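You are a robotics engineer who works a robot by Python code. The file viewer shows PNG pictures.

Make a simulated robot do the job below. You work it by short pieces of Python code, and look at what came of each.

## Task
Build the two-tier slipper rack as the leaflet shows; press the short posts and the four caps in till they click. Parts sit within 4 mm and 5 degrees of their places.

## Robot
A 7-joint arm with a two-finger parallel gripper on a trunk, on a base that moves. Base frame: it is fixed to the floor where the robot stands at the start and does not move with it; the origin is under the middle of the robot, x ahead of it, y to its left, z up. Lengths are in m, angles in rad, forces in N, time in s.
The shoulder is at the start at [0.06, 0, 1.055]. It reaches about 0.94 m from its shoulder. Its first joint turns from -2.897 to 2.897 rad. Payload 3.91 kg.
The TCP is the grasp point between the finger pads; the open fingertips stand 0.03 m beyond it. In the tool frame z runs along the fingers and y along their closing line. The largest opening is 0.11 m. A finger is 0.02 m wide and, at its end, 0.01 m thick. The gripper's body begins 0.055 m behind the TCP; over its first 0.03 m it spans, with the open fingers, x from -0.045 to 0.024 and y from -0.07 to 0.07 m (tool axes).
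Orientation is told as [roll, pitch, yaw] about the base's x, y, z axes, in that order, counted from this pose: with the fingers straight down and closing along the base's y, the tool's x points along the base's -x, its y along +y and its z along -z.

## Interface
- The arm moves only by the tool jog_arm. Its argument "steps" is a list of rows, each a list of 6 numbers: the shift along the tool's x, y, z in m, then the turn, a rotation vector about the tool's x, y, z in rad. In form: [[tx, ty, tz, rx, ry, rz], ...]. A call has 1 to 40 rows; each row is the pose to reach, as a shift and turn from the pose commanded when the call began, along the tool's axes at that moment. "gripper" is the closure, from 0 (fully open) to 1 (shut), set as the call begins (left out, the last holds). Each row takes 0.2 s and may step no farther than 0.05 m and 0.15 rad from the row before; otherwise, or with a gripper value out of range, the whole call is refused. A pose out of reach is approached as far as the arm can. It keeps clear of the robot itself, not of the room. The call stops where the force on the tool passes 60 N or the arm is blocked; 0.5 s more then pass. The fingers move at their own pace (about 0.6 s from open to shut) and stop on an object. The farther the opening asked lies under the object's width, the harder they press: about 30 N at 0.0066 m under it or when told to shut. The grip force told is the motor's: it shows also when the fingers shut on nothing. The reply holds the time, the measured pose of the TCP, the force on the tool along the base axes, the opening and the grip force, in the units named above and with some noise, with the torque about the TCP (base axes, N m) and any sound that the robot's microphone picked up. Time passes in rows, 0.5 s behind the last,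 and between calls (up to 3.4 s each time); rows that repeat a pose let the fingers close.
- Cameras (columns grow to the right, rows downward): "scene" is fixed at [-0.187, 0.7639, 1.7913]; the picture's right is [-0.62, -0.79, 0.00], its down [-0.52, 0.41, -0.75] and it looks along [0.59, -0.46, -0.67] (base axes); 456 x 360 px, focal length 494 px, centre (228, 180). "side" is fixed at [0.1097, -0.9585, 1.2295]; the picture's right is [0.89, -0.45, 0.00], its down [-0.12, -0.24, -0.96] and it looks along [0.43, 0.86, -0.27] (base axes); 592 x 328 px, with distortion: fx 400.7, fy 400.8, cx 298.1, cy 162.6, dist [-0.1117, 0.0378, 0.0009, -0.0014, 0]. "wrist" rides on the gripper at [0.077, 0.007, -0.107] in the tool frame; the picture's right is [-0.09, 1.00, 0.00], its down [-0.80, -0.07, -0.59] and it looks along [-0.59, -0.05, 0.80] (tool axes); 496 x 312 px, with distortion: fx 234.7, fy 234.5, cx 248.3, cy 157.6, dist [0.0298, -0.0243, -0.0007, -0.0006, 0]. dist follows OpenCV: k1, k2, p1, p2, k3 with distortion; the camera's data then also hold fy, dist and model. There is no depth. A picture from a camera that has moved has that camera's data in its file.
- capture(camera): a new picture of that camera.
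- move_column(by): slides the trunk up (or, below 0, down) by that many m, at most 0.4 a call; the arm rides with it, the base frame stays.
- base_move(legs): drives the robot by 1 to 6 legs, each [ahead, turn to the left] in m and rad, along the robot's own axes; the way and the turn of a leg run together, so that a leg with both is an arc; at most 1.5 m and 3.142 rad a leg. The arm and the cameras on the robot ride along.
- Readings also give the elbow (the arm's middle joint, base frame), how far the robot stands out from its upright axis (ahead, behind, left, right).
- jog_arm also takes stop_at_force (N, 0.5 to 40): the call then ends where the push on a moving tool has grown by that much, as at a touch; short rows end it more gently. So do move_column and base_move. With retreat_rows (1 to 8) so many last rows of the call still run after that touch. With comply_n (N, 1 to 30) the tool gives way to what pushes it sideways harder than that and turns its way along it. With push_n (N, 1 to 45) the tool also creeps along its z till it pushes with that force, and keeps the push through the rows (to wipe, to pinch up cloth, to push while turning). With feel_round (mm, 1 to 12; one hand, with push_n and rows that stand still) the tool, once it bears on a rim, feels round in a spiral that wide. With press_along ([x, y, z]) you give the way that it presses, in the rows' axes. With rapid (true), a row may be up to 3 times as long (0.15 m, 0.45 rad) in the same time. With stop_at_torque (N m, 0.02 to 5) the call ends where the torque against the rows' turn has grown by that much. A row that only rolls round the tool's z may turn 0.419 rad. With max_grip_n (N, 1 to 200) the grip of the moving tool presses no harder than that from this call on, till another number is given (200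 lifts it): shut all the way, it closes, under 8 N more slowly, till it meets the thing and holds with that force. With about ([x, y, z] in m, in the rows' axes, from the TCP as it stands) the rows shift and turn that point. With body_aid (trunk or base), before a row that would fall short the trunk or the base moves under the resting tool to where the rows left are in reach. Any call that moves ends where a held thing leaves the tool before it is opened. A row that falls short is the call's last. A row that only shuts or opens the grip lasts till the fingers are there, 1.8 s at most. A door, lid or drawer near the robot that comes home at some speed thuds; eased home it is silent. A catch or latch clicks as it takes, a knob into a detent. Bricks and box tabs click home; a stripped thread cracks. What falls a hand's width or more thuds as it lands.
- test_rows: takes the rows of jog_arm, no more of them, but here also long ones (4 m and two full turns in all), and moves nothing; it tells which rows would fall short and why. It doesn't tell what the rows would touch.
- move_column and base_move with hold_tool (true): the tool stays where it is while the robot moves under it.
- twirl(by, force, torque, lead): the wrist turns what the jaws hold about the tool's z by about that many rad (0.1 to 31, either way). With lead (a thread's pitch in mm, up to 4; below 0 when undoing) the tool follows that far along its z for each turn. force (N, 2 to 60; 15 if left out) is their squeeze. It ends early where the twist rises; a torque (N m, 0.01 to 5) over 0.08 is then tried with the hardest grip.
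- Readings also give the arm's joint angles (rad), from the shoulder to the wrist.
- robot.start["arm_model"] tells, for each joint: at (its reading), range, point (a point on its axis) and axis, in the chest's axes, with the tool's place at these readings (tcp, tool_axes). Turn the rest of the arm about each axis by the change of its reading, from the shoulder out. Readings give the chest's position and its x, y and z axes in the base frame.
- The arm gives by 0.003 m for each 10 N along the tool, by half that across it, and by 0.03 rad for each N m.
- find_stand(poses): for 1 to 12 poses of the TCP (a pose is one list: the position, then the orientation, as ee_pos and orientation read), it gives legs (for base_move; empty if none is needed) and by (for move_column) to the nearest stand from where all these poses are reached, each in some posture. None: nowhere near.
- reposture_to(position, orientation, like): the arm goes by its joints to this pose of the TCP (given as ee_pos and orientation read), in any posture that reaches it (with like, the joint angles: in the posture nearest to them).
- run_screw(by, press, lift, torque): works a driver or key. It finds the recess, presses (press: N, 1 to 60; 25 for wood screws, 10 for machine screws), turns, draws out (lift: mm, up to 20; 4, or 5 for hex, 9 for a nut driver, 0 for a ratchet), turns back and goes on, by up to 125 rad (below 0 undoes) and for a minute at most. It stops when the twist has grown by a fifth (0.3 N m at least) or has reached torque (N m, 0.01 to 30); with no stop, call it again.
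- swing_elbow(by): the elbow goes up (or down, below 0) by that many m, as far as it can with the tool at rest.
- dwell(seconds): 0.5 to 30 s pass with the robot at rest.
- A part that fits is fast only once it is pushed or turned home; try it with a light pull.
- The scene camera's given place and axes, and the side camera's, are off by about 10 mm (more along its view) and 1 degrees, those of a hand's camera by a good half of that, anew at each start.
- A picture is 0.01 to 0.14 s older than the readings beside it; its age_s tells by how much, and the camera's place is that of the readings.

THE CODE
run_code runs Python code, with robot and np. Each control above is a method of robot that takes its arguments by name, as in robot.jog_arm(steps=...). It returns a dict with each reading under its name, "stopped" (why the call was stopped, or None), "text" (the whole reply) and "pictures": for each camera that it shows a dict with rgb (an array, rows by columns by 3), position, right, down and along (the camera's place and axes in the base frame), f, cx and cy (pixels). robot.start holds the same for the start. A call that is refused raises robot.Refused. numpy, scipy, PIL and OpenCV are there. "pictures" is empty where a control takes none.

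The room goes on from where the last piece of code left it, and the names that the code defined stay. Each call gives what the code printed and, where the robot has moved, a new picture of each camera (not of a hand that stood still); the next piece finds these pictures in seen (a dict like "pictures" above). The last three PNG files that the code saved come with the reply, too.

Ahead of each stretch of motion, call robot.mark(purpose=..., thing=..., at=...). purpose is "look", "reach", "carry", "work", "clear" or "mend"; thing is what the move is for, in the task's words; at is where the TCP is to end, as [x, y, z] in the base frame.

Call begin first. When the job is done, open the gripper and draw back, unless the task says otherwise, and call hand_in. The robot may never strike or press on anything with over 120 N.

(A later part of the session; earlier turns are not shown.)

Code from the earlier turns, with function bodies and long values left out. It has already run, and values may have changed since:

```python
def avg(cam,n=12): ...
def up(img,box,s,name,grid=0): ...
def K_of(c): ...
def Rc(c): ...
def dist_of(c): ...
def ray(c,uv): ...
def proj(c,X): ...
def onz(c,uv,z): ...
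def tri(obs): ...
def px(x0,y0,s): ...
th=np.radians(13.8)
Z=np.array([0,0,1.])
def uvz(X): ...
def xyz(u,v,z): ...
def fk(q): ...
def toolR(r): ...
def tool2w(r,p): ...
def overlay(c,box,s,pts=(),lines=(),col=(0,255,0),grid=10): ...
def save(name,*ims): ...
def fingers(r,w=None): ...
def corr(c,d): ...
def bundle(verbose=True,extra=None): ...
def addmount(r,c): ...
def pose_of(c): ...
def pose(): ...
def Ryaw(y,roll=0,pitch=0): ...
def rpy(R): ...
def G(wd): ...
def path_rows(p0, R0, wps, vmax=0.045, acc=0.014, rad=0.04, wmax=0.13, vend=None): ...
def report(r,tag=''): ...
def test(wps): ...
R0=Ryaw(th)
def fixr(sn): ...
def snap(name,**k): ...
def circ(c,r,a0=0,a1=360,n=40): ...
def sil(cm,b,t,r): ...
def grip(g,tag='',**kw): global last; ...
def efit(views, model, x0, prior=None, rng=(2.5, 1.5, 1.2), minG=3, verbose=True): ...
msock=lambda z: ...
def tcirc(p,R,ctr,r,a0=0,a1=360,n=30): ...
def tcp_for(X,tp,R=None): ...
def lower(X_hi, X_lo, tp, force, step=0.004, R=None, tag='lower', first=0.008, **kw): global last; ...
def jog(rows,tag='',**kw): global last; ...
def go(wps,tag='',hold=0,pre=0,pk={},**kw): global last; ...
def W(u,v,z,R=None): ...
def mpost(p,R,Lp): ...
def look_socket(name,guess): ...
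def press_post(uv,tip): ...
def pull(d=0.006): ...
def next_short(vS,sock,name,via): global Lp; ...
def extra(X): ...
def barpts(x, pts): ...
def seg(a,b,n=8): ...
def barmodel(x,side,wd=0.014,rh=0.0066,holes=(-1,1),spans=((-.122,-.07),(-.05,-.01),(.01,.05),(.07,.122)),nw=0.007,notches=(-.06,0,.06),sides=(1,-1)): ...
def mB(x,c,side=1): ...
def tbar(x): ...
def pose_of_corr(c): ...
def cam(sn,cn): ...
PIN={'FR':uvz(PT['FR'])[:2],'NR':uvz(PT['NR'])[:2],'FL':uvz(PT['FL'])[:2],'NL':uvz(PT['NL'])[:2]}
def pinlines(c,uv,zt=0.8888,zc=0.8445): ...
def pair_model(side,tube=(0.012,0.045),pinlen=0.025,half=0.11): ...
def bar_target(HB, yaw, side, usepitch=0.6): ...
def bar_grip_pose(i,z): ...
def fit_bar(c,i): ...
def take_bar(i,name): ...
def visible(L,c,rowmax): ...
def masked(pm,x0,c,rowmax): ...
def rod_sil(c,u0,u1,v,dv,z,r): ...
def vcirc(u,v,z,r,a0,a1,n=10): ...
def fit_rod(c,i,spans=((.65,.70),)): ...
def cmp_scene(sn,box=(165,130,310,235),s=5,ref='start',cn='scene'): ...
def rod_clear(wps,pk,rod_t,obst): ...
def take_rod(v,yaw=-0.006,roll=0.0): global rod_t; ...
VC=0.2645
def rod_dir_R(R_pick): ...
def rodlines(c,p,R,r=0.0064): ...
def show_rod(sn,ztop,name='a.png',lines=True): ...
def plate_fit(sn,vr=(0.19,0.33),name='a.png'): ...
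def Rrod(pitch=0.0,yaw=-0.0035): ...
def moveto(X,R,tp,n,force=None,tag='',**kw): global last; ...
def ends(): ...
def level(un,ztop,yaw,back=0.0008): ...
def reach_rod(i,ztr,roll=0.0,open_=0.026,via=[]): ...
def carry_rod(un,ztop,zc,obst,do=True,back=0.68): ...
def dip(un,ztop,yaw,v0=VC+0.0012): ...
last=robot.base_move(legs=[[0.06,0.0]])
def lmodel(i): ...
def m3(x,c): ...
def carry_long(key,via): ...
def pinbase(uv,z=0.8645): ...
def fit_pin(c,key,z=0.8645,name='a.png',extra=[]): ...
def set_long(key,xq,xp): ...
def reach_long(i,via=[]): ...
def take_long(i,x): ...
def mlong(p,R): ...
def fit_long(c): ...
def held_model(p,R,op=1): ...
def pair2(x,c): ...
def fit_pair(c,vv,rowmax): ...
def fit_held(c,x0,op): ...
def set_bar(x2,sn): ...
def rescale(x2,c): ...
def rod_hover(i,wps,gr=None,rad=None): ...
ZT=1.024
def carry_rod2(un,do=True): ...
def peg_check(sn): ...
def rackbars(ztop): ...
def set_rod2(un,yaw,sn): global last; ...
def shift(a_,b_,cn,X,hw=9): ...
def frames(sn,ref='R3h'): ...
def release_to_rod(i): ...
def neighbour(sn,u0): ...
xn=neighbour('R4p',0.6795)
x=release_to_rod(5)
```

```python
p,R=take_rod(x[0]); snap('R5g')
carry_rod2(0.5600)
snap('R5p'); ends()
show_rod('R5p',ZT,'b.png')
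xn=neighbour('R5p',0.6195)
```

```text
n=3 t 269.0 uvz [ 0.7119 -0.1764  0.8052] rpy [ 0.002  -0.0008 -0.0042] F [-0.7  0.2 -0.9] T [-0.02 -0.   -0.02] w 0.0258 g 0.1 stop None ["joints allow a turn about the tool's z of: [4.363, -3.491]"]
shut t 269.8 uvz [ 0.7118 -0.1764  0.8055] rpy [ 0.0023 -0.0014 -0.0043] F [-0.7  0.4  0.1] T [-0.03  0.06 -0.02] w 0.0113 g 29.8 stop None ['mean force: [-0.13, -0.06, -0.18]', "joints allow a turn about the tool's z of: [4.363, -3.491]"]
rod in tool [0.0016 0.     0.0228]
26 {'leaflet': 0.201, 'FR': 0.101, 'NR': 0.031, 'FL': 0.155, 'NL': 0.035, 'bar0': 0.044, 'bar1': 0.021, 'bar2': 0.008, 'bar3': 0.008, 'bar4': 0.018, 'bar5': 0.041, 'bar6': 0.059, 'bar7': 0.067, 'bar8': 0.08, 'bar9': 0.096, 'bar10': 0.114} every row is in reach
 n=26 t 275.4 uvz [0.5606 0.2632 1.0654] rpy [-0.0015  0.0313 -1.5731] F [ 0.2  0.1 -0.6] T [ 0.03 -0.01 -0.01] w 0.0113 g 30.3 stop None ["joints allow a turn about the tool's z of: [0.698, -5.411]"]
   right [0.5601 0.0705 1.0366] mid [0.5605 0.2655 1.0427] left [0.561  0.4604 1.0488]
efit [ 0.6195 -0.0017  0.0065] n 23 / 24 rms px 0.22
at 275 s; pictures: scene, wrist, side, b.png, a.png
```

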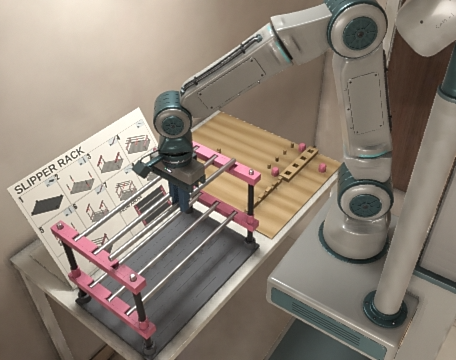

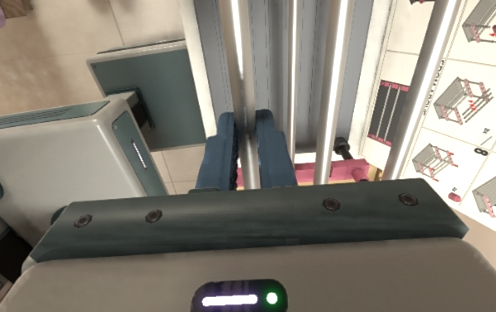

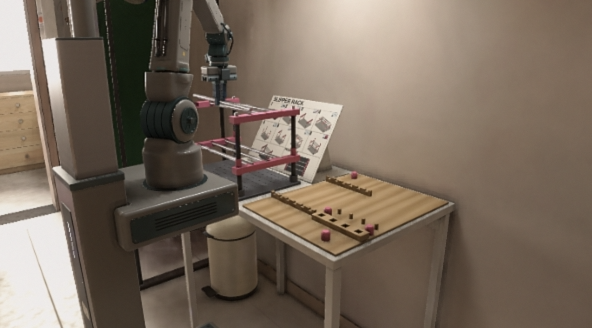

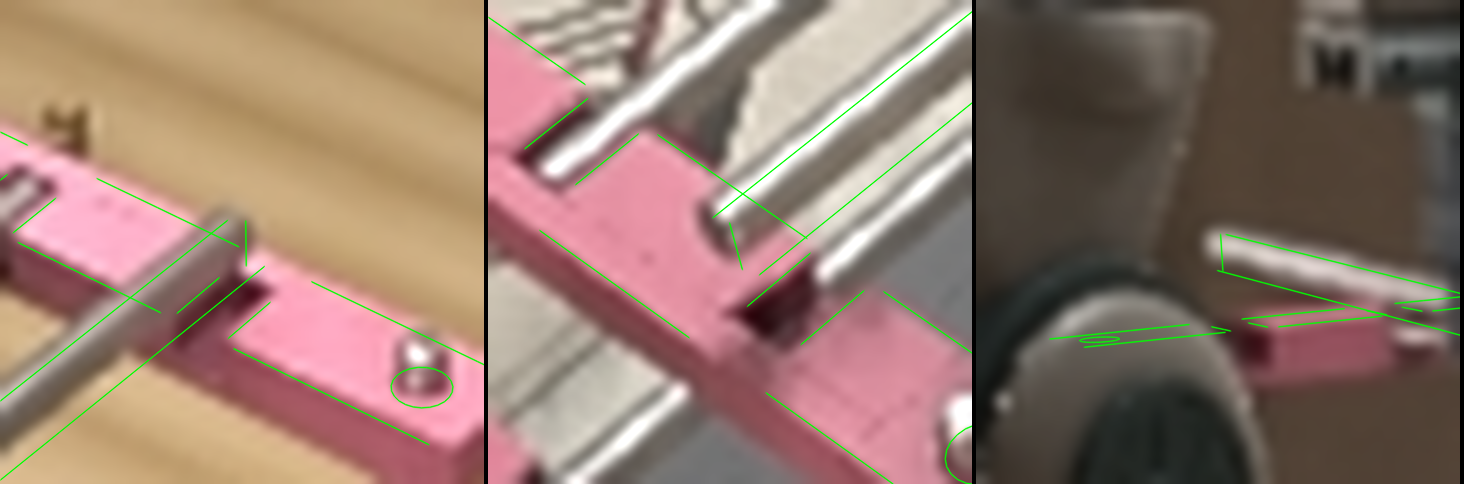

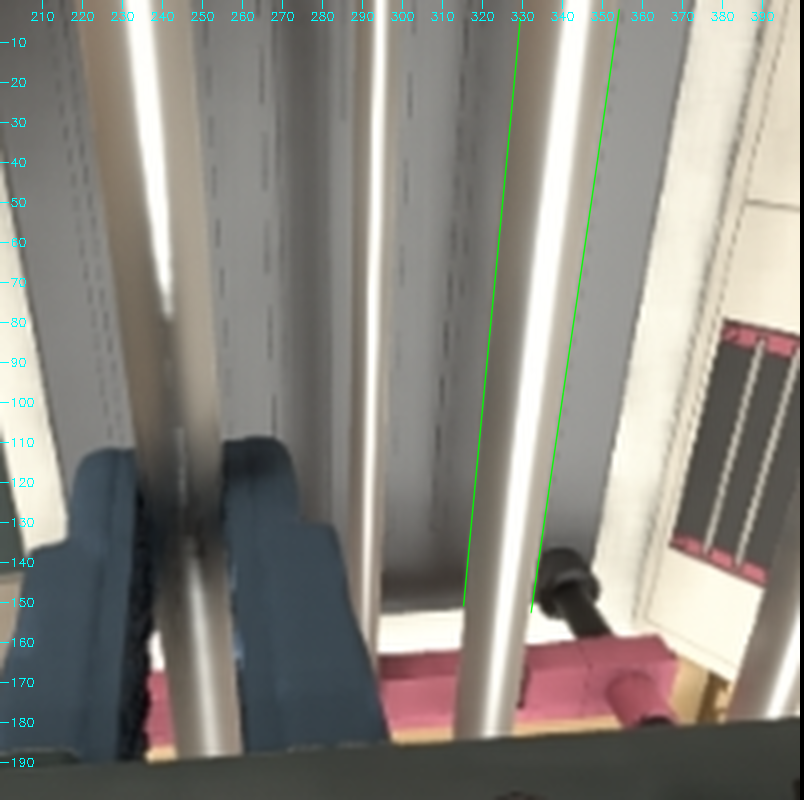

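```python
rod_t[0]=0.0008
e=set_rod2(xn[0]-0.06,0.0,'R5l'); frames('R5l')
```

```text
set t 278.0 uvz [0.5599 0.263  1.0395] rpy [-0.0008  0.0024 -1.5709] F [ 0.5 -0.1 -1.2] T [-0.   -0.01 -0.03] w 0.0113 g 30.3 stop None ["joints allow a turn about the tool's z of: [0.698, -6.283]"]
   right [0.5599 0.0689 1.0163] mid [0.5599 0.2639 1.0167] left [0.5599 0.4589 1.0172]
bar shifts px {'FR': None, 'NR': array([ 0.05, -0.25], dtype=float32), 'FL': array([-0.09,  0.15], dtype=float32), 'NL': array([-0.2,  0.2], dtype=float32)}
at 278 s; pictures: scene, wrist, side, b.png
```

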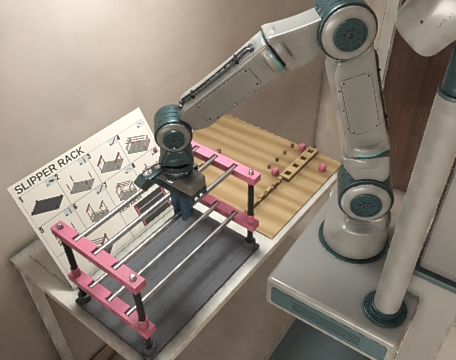

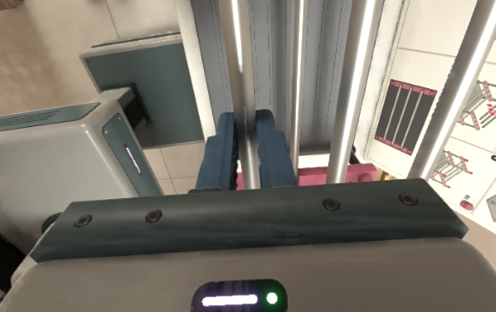

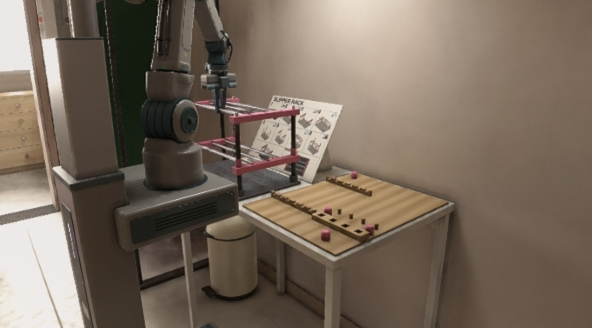

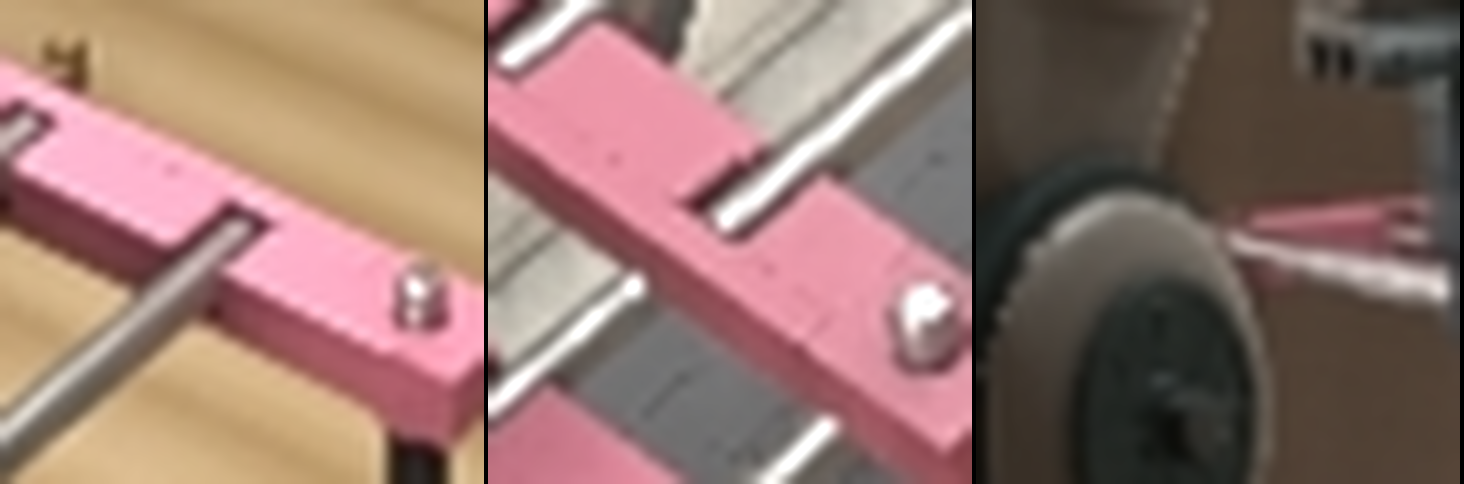

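```python
cb=cam('base','wrist'); cB=cam('Bh','wrist')
print('skirting',uvz(onz(cb,(100,112),0.0)),uvz(onz(cb,(100,119),0.08)),uvz(onz(cb,(140,110),0.0)))
print('leaflet TR',uvz(tri([(cam('start','scene'),(138.5,106.5)),(cam('start','side'),(343,105))])[0]),'BR',uvz(tri([(cam('start','scene'),(185.5,197)),(cam('start','side'),(312.5,179.5))])[0]))
print('stand foot',uvz(onz(cB,(401,165),0.762)),uvz(onz(cB,(437,70),0.762)))
print('table back',uvz(onz(cB,(350,178),0.762)))
c=cam('start','wrist'); p,R=c['_p'],c['_R']
for q in [(423,177),(65,199),(467,232),(33,255)]:
    o,d=ray(c,q); o=R.T@(o-p); d=R.T@d; print(q,o+d*(0.024-o[0])/d[0])
save('a.png',overlay(cB,(330,0,496,200),6))
save('b.png',overlay(cam('R5l','side'),(280,80,470,260),7))
save('c.png',overlay(cb,(0,30,200,200),6))
```

```text
skirting [ 1.0069 -1.0162  0.    ] [ 1.0074 -0.977   0.08  ] [ 1.0013 -0.8068  0.    ]
leaflet TR [0.9293 0.0304 1.0234] BR [0.7802 0.0327 0.7685]
stand foot [0.9685 0.0298 0.762 ] [0.8058 0.0287 0.762 ]
table back [ 0.9913 -0.0537  0.762 ]
(423, 177) [ 0.024  0.054 -0.055]
(65, 199) [ 0.024  -0.0554 -0.0541]
(467, 232) [ 0.024   0.0528 -0.074 ]
(33, 255) [ 0.024  -0.0515 -0.0735]
at 278 s; pictures: a.png, b.png, c.png
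```

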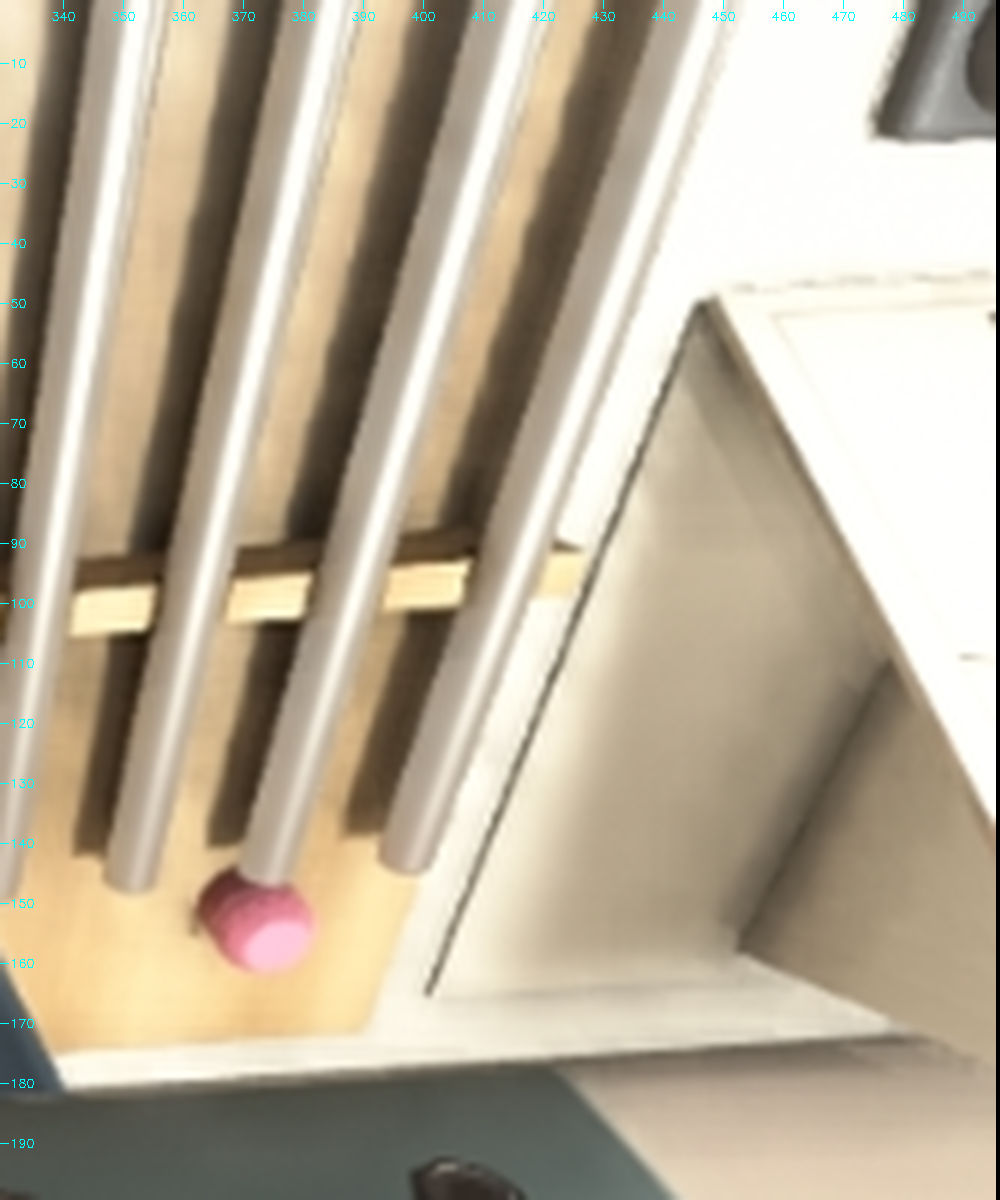

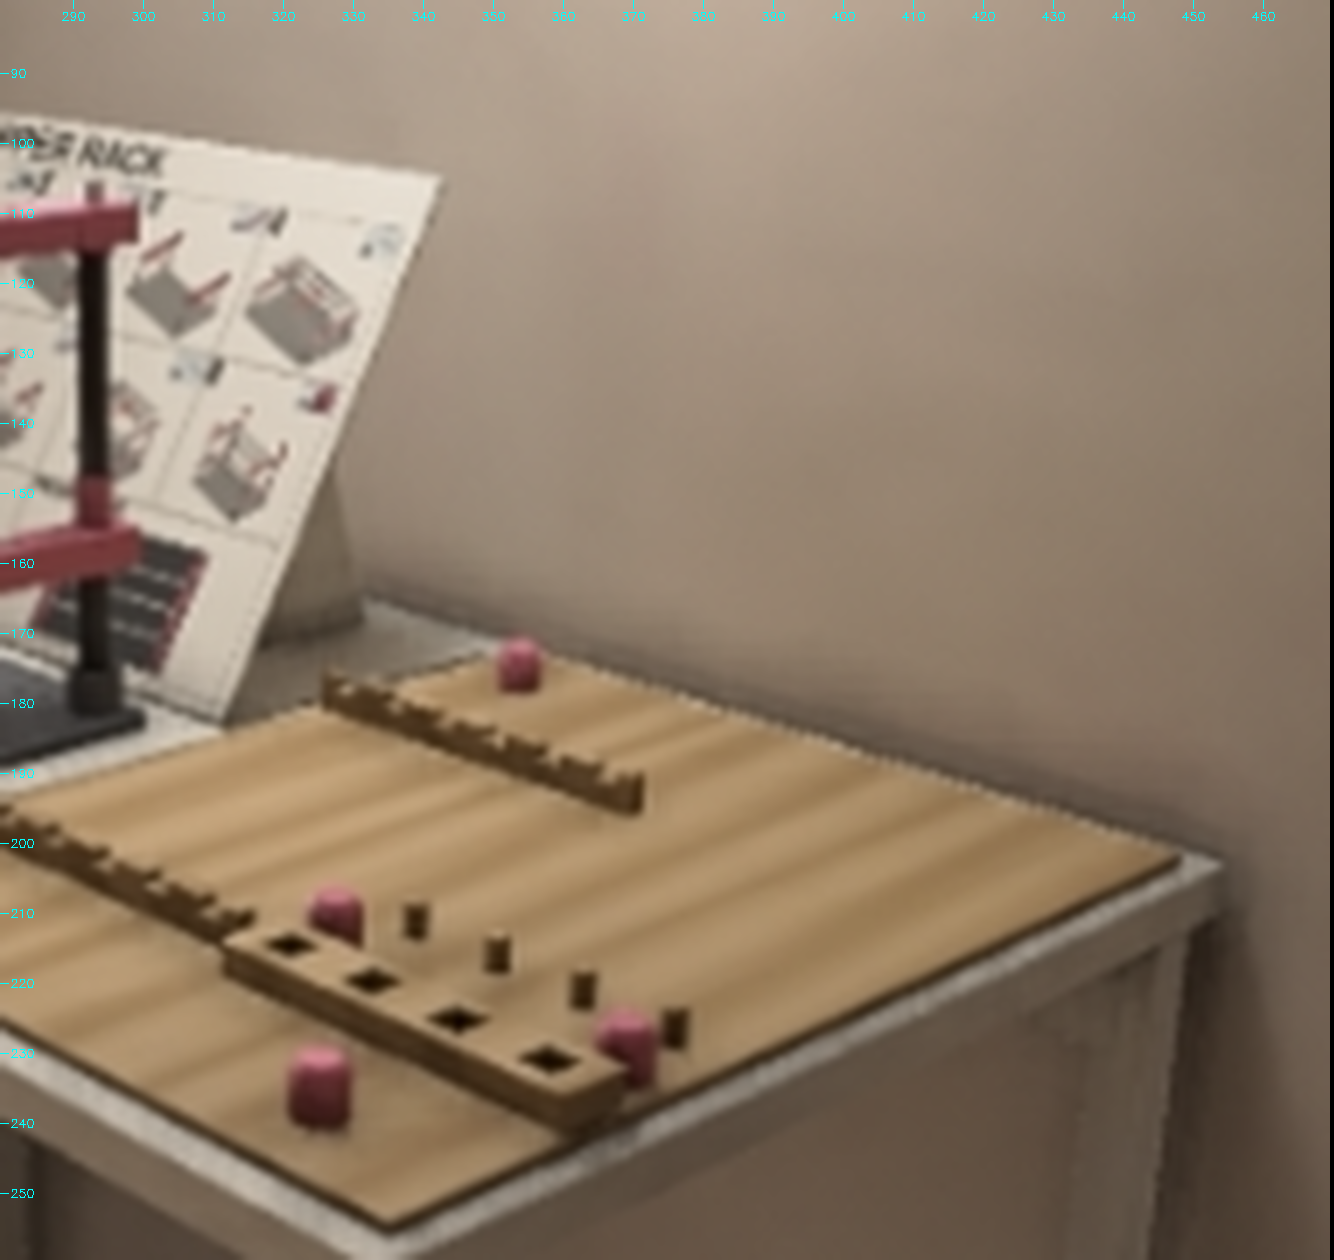

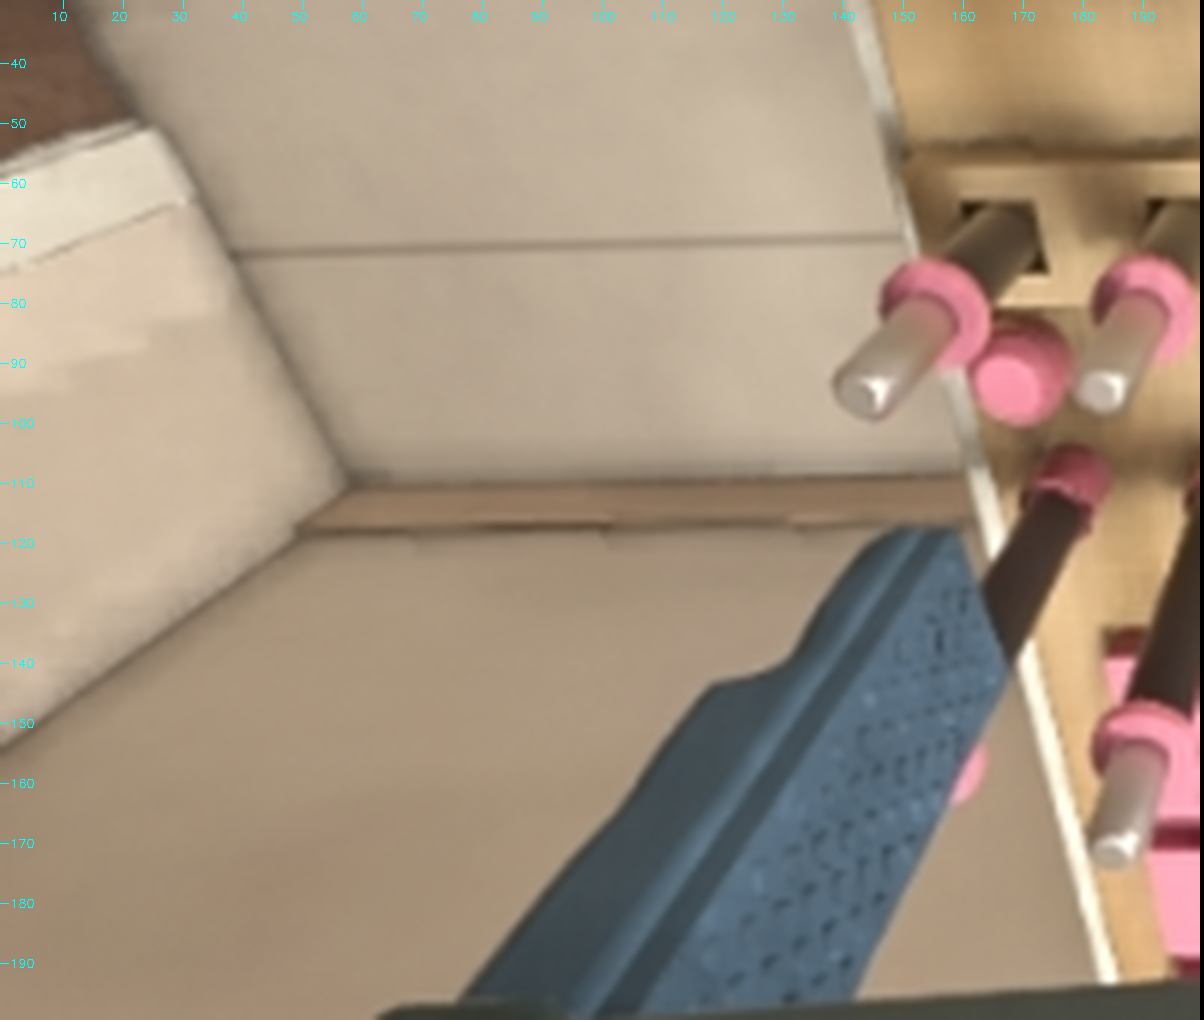

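```python
CAP={'A':(0.5128,-0.3151),'B':(0.6204,-0.2117),'C':(0.6195,-0.3672),'D':(0.9245,-0.036)}
p,R=pose(); u,v,z=uvz(p)
robot.mark(purpose='clear',thing='rod',at=list(p+0.05*Z))
grip(G(0.038),'open'); snap('Rrel6')
robot.mark(purpose='reach',thing='cap',at=list(xyz(*CAP['B'],0.80)))
go([(xyz(u,v,1.105),R),(xyz(0.62,-0.10,1.10),Ryaw(th-0.3)),W(*CAP['B'],0.96),W(*CAP['B'],0.835)],pk=dict(rad=[0.03,0.06,0.05],wmax=0.14))
s=snap('CBh'); c=cam('CBh','wrist'); frames('CBh')
def capl(uv,z0=0.765): return [circ(xyz(*uv,z0),.012),circ(xyz(*uv,z0+.017),.012),circ(xyz(*uv,z0+.023),.008)]
save('a.png',overlay(c,(200,60,295,150),8,lines=capl(CAP['B'])),overlay(c,(200,60,295,150),8))
save('b.png',overlay(cam('CBh','scene'),(40,125,270,300),6))
save('c.png',overlay(cam('CBh','side'),(310,220,345,250),20,lines=capl(CAP['A'])),overlay(cam('S2o','wrist'),(280,90,340,150),10,lines=capl(CAP['B'])))
```

```text
open t 278.6 uvz [0.5602 0.2634 1.0389] rpy [-0.0001  0.0038 -1.5712] F [ 0.2  0.7 -0.2] T [-0.03  0.02  0.  ] w 0.0377 g 0.1 stop None ['mean force: [0.25, -0.14, 0.09]', "joints allow a turn about the tool's z of: [0.698, -6.283]"]
 n=23 t 283.6 uvz [ 0.6171 -0.2133  0.837 ] rpy [-0.0034  0.0041 -0.0036] F [ 0.6 -0.1 -0.3] T [ 0.02 -0.03  0.01] w 0.0377 g 0.0 stop None ["joints allow a turn about the tool's z of: [4.538, -3.491]"]
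bar shifts px {'FR': array([-0.09, -0.01], dtype=float32), 'NR': array([ 0.13, -0.41], dtype=float32), 'FL': array([-0.04,  0.04], dtype=float32), 'NL': array([-0.12,  0.12], dtype=float32)}
at 284 s; pictures: scene, wrist, side, a.png, b.png, c.png
```

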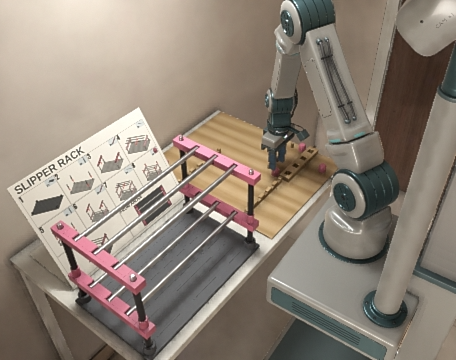

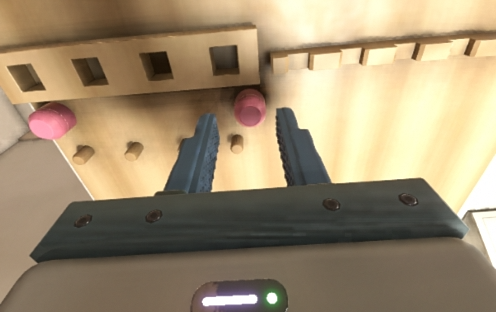

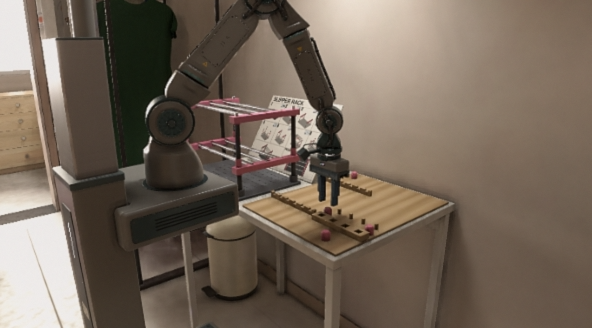

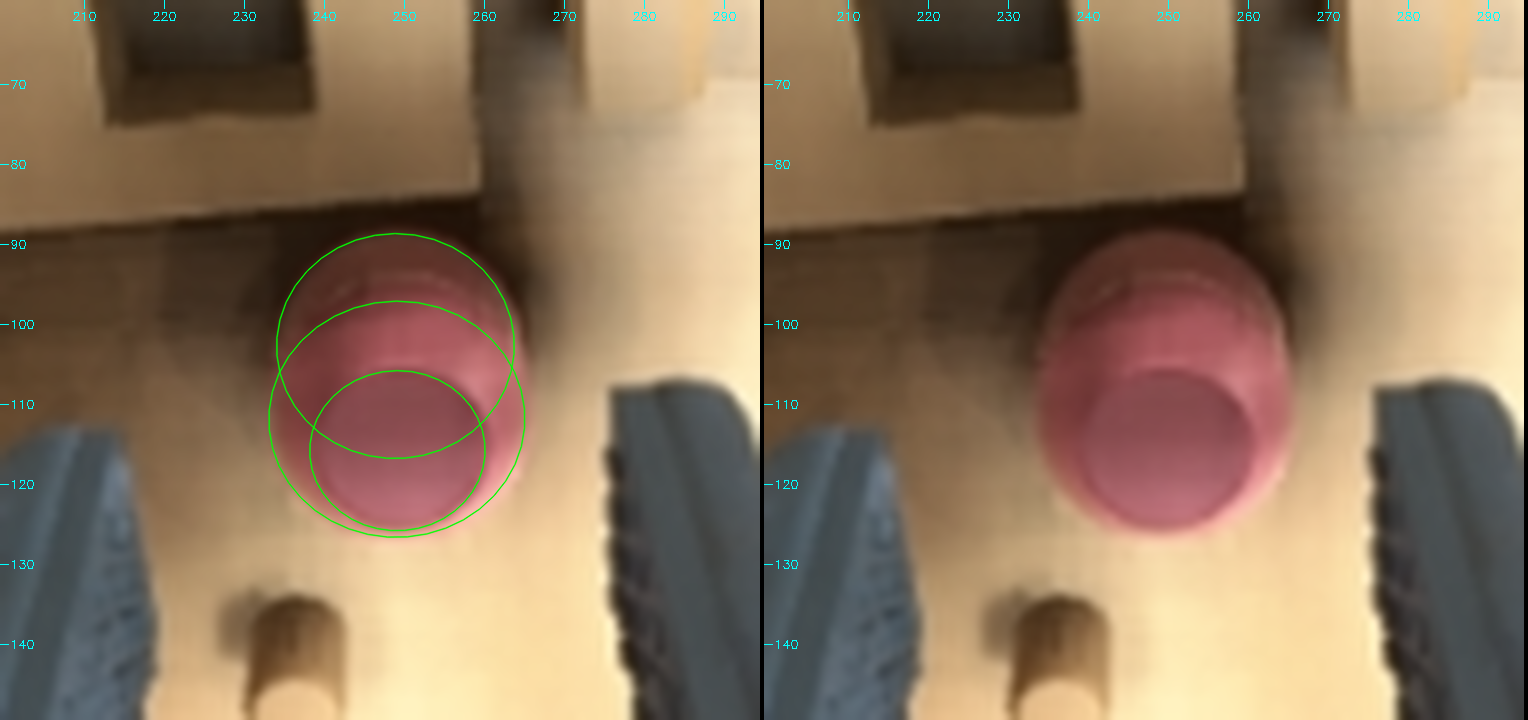

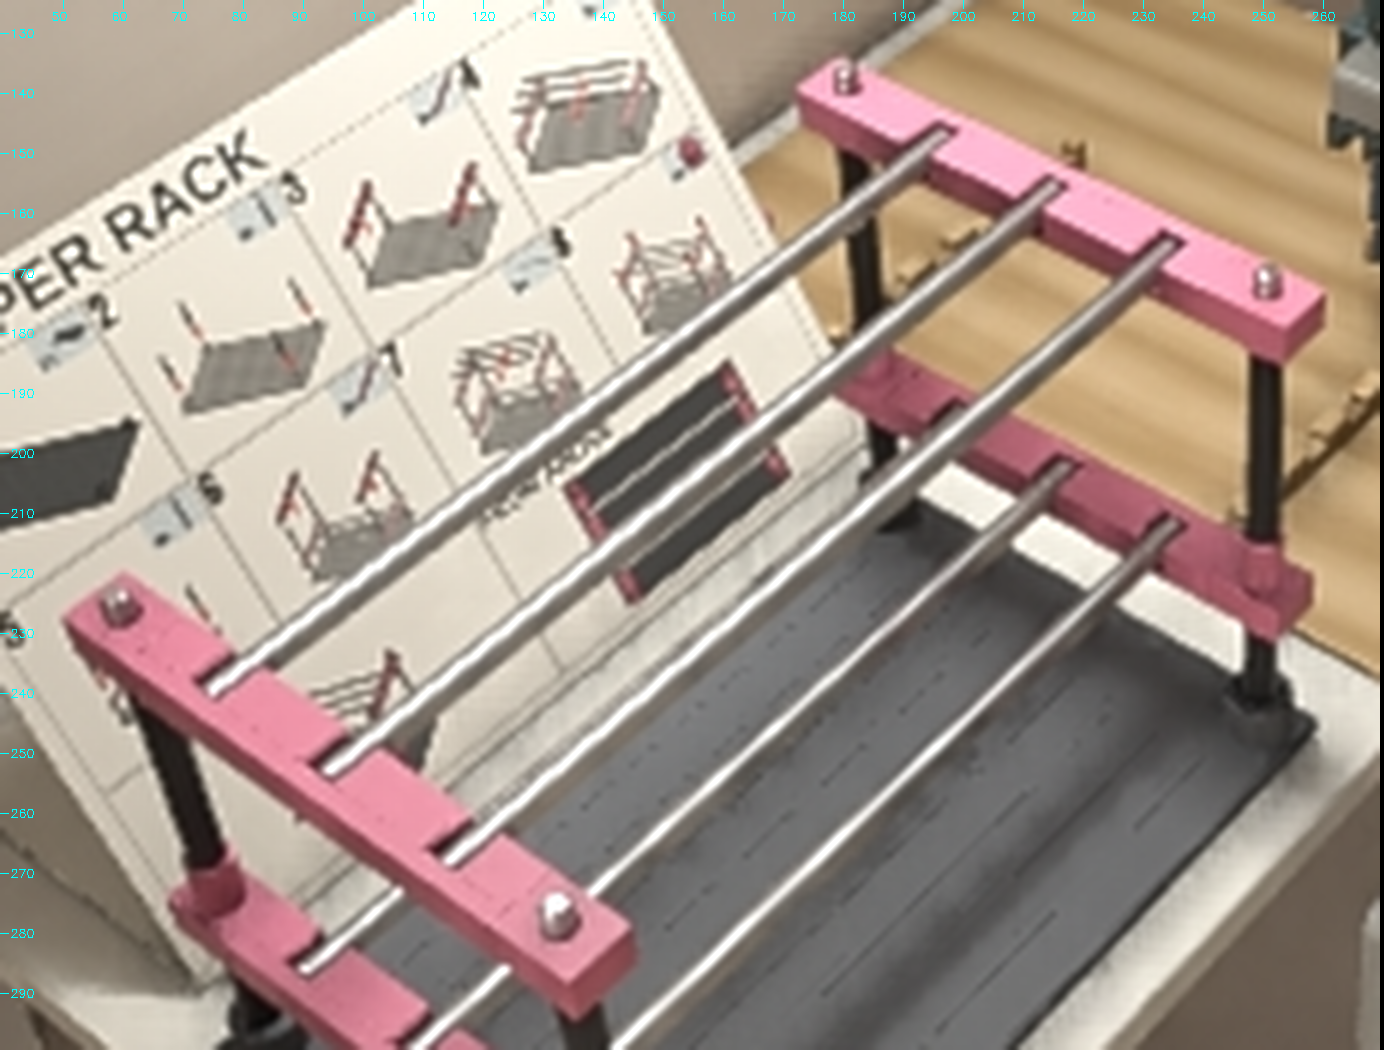

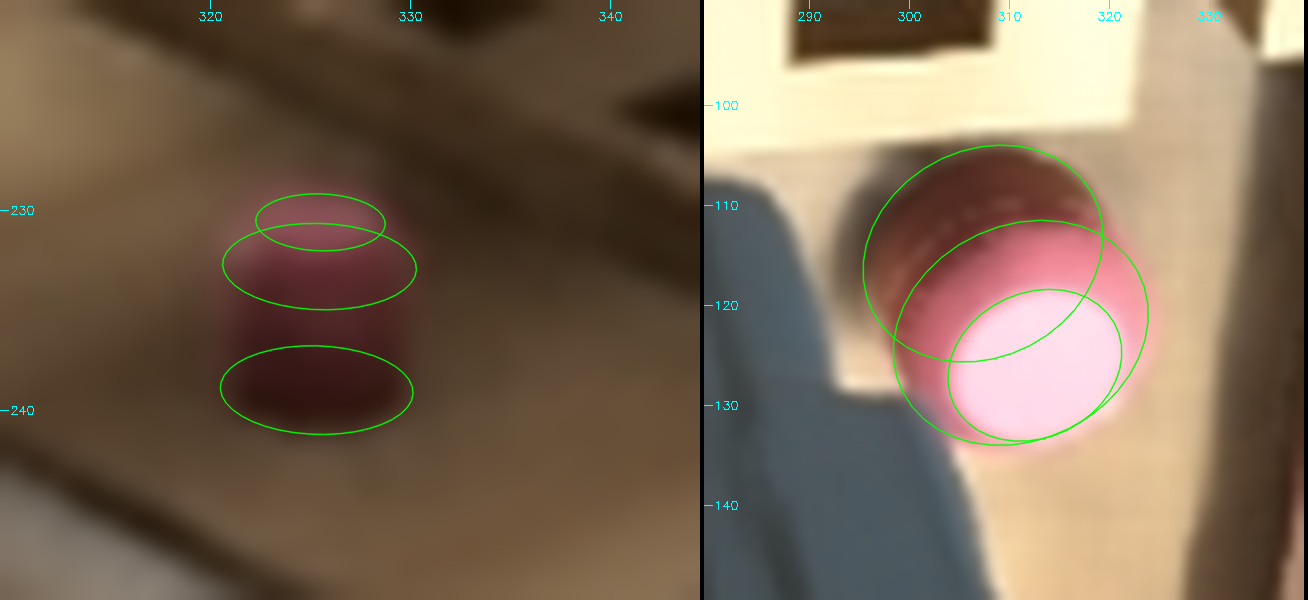

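```python
def capm(x,c):
    X=xyz(x[0],x[1],0.765); d=uvz(c['position']-X); ac=np.degrees(np.arctan2(d[1],d[0]))
    return [circ(X+0.023*Z,.008,0,360,30),circ(X,.012,ac-70,ac+70,14),circ(X+.016*Z,.012,ac+90,ac+270,18)]
def fit_cap(c,k):
    x=efit([c],capm,CAP[k],[.01,.01],rng=(3.5,2,1.2)); return x
def take_cap(k,x,R=None,tp=np.array([0,0,0.0345-0.009])):
    # tp: the point of the tool that is to lie on the cap's axis, 9 mm over its foot
    global cap_t,cap_up
    R=R0 if R is None else R
    X=xyz(x[0],x[1],0.774)
    robot.mark(purpose='reach',thing='cap',at=list(tcp_for(X,tp,R)))
    p0,Rn=pose(); A=tcp_for(X,tp,R)
    go([(A+0.024*Z,R),(A,R)],pk=dict(acc=0.007,rad=[0.005]))
    p,Rg=grip(1.0,'shut'); snap('C%sg'%k)
    assert 0.020<last['width']<0.026
    cap_up=Rg.T@Z; cap_t=Rg.T@(xyz(x[0],x[1],0.765)-p); cap_t[1]=0; print('cap foot in tool',cap_t)
def held_cap(p,R):
    e1=np.array([0,1.,0]); e2=np.cross(e1,cap_up); e2/=np.linalg.norm(e2); e2*=np.sign(e2[0])
    def ring(ctr,r,a0,a1,n):
        t=np.radians(np.linspace(a0,a1,n)); return p+(ctr+r*(np.outer(np.cos(t),e2)+np.outer(np.sin(t),e1)))@R.T
    def m(x,c):
        F=cap_t+e2*x[0]+e1*x[1]+cap_up*x[2]
        return [ring(F+0.023*cap_up,.008,0,360,30),ring(F,.012,-55,55,16)]
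    return m,e2
def fit_heldcap(c):
    m,e2=held_cap(c['_p'],c['_R']); x=efit([c],m,[0,0,0],[.003,.0002,.001],rng=(3,1.8,1.2))
    return cap_t+e2*x[0]+np.array([0,x[1],0])+cap_up*x[2],m(x,c)
def carry_cap(key,via,R=None):
    R=R0 if R is None else R
    p,Rn=pose(); tg=tcp_for(xyz(*PIN[key],1.0355+0.02),cap_t,R)
    robot.mark(purpose='carry',thing='cap',at=list(tg))
    go([(p+0.09*Z,R)]+via+[(tg,R)],pk=dict(rad=[0.05]+[0.06]*(len(via)-1)+[0.03],vmax=0.045,acc=0.012))
    snap(key+'C'); return cam(key+'C','wrist')
x=fit_cap(c,'B')
take_cap('B',x)
c=carry_cap('FL',[W(0.63,-0.08,1.105),W(0.725,0.42,1.105)])
ct,L=fit_heldcap(c); print(ct)
save('a.png',overlay(c,(205,55,290,150),9,lines=L+[circ(xyz(*PIN['FL'],ZT),.0065),circ(xyz(*PIN['FL'],1.0355),.0035)]),overlay(c,(205,55,290,150),9))
```

```text
efit [ 0.6203 -0.2113] n 59 / 62 rms px 0.35
 n=4 t 284.8 uvz [ 0.6211 -0.2109  0.7991] rpy [ 0.0019 -0.0046 -0.003 ] F [ 0.6 -0.8 -0.1] T [ 0.01 -0.    0.  ] w 0.0377 g 0.0 stop None ["joints allow a turn about the tool's z of: [4.538, -3.491]"]
shut t 285.6 uvz [ 0.621  -0.211   0.7991] rpy [ 0.0019 -0.0049 -0.003 ] F [-0.7 -0.4  0.7] T [ 0.    0.02 -0.02] w 0.0226 g 30.0 stop None ['mean force: [-0.12, -0.13, 0.02]', "joints allow a turn about the tool's z of: [4.538, -3.491]"]
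cap foot in tool [0.0009 0.     0.0341]
 n=23 t 290.7 uvz [0.7307 0.4538 1.0893] rpy [0.0009 0.0013 0.0068] F [ 0.8 -0.3  0. ] T [0.02 0.   0.02] w 0.0226 g 30.0 stop None ["joints allow a turn about the tool's z of: [2.443, -4.014]"]
efit [-0.0007 -0.      0.0003] n 40 / 46 rms px 0.25
[ 0.0001 -0.      0.0338]
at 291 s; pictures: scene, wrist, side, a.png
```

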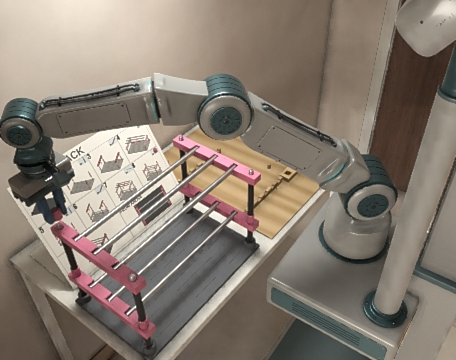

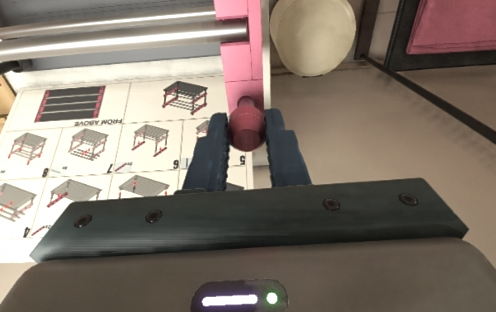

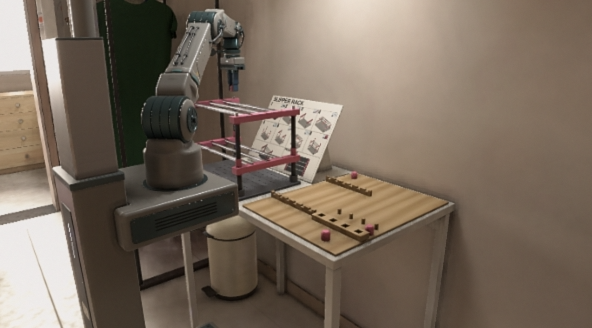

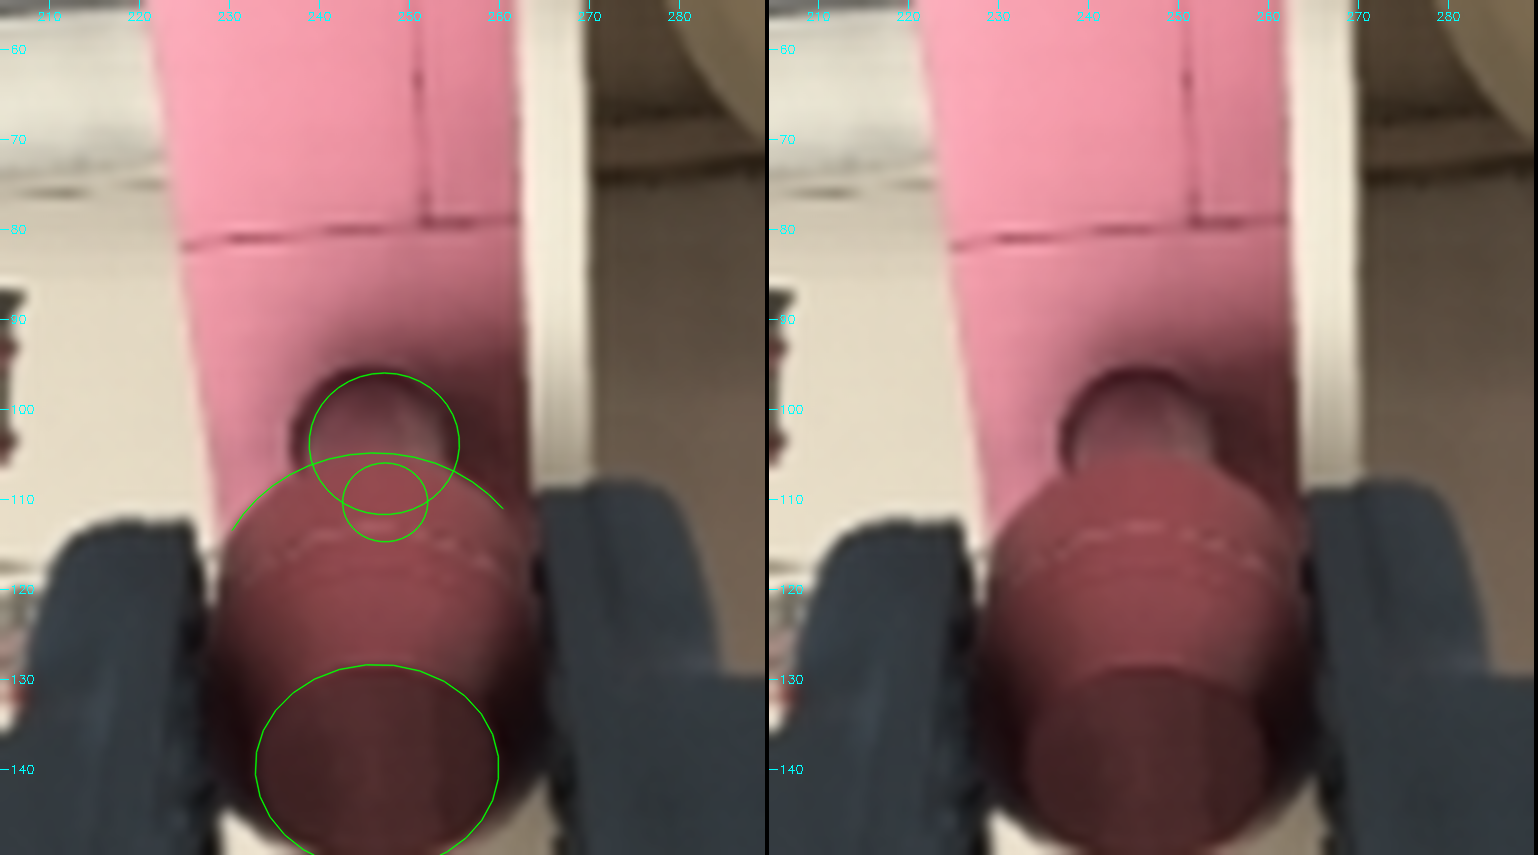

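```python
def fit_toppin(c,key,extra=[]):
    far=key[0]=='F'
    def m(x,c):
        X=xyz(x[0],x[1],ZT); d=uvz(c['position']-X); ac=np.degrees(np.arctan2(d[1],d[0]))
        L=[circ(X,.0066,ac-75,ac+75,20)]
        for sg in (1,-1): L.append(seg(xyz(x[0]-(0.036 if far else 0.016),x[1]+sg*.014,ZT),xyz(x[0]-0.006,x[1]+sg*.014,ZT),10))
        return L
    x=efit([c],m,PIN[key],[.005,.005],rng=(3.5,1.8,1.2))
    save('a.png',overlay(c,(205,55,290,150),8,lines=m(x,c)+extra)); return x
def press_cap(key,xq,ct,R=None):
    R=R0 if R is None else R
    robot.mark(purpose='work',thing='cap',at=list(tcp_for(xyz(*xq,ZT),ct,R)))
    p,Rr_=lower(xyz(*xq,1.043),xyz(*xq,ZT-0.006),ct,11,R=R,step=0.003)
    snap(key+'Cd'); return p,Rr_
xq=fit_toppin(c,'FL',L); assert np.linalg.norm(xq-PIN['FL'])<0.003
p,R=press_cap('FL',xq,ct)
save('b.png',overlay(cam('FLCd','wrist'),(205,55,290,150),8),overlay(cam('FLCd','side'),(215,75,255,115),18))
```

```text
efit [0.7313 0.4533] n 38 / 40 rms px 0.18
lower t 293.8 uvz [0.7311 0.454  1.0573] rpy [ 0.0016 -0.0039 -0.0036] F [ 0.3 -0.6  1.3] T [-0.01 -0.11  0.  ] w 0.0226 g 29.7 stop stopped in row 11: the force on the tool changed by as much as was asked; the commanded pose now lies on the row's line, as far along as the tool got ["joints allow a turn about the tool's z of: [2.443, -4.189]", 'heard: snap', "stopped in row 11: the force on the tool changed by as much as was asked; the commanded pose now lies on the row's line, as far along as the tool got"]
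   point at [0.731  0.4541 1.0235]
at 294 s; pictures: scene, wrist, side, a.png, b.png
```

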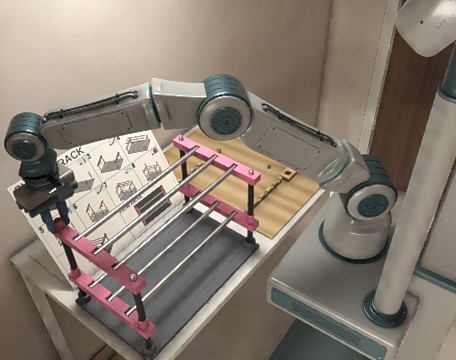

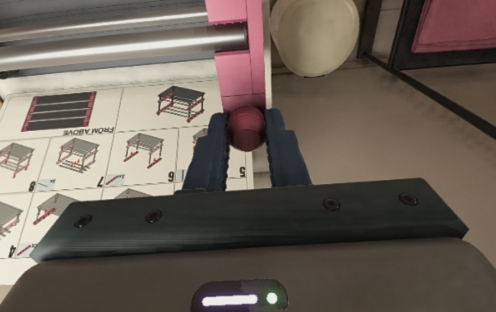

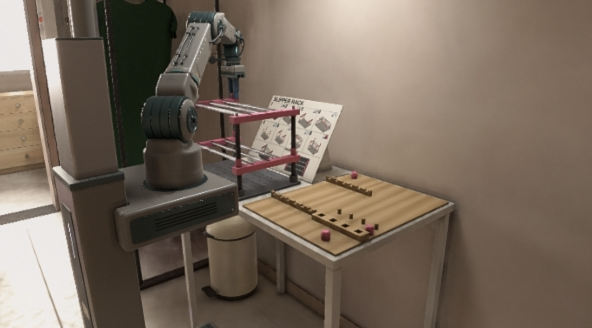

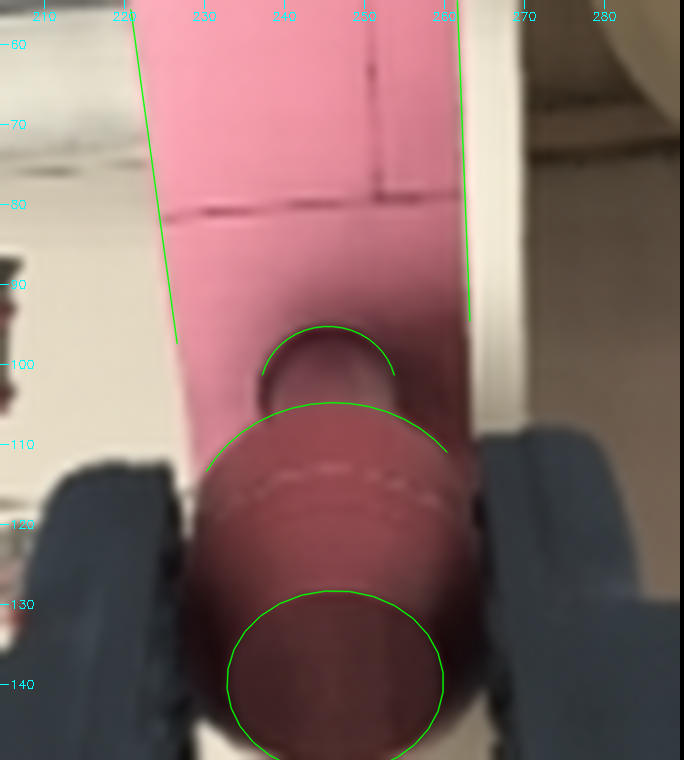

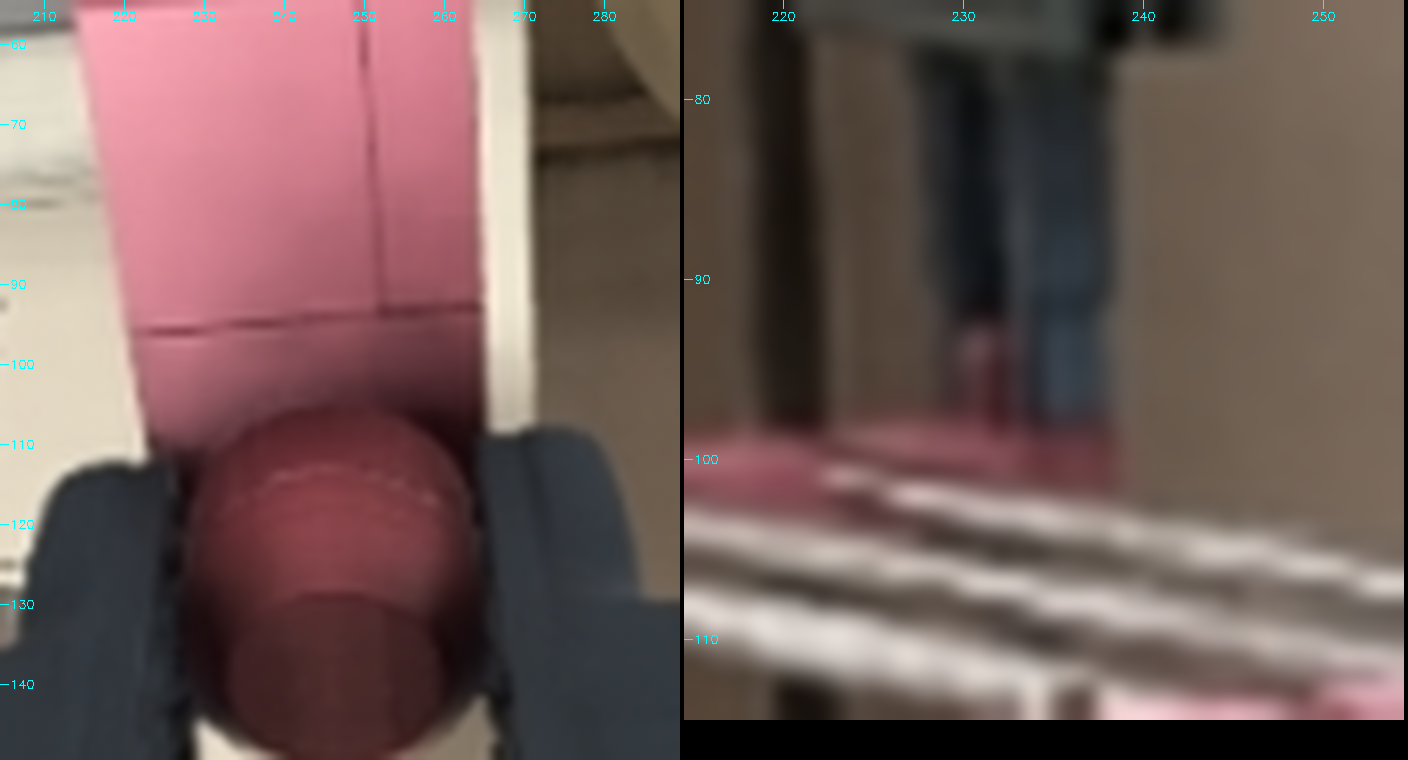

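```python
def pull_cap(key,d=0.002):
    p,R=pose(); up_=R.T@Z
    jog([np.r_[up_*d,0,0,0]]*4,'pull'); snap(key+'Cp')
    return
pull_cap('FL')
save('b.png',overlay(cam('FLCd','wrist'),(205,55,290,150),8),overlay(cam('FLCp','wrist'),(205,55,290,150),8))
```

```text
pull t 294.6 uvz [0.7335 0.4563 1.0575] rpy [-0.0036  0.0007 -0.004 ] F [-0.5 -1.2 -1.3] T [ 0.01 -0.11  0.02] w 0.0226 g 30.2 stop None ['mean force: [0.37, -0.23, -1.48]', "joints allow a turn about the tool's z of: [2.443, -4.189]"]
at 295 s; pictures: scene, wrist, side, b.png
```

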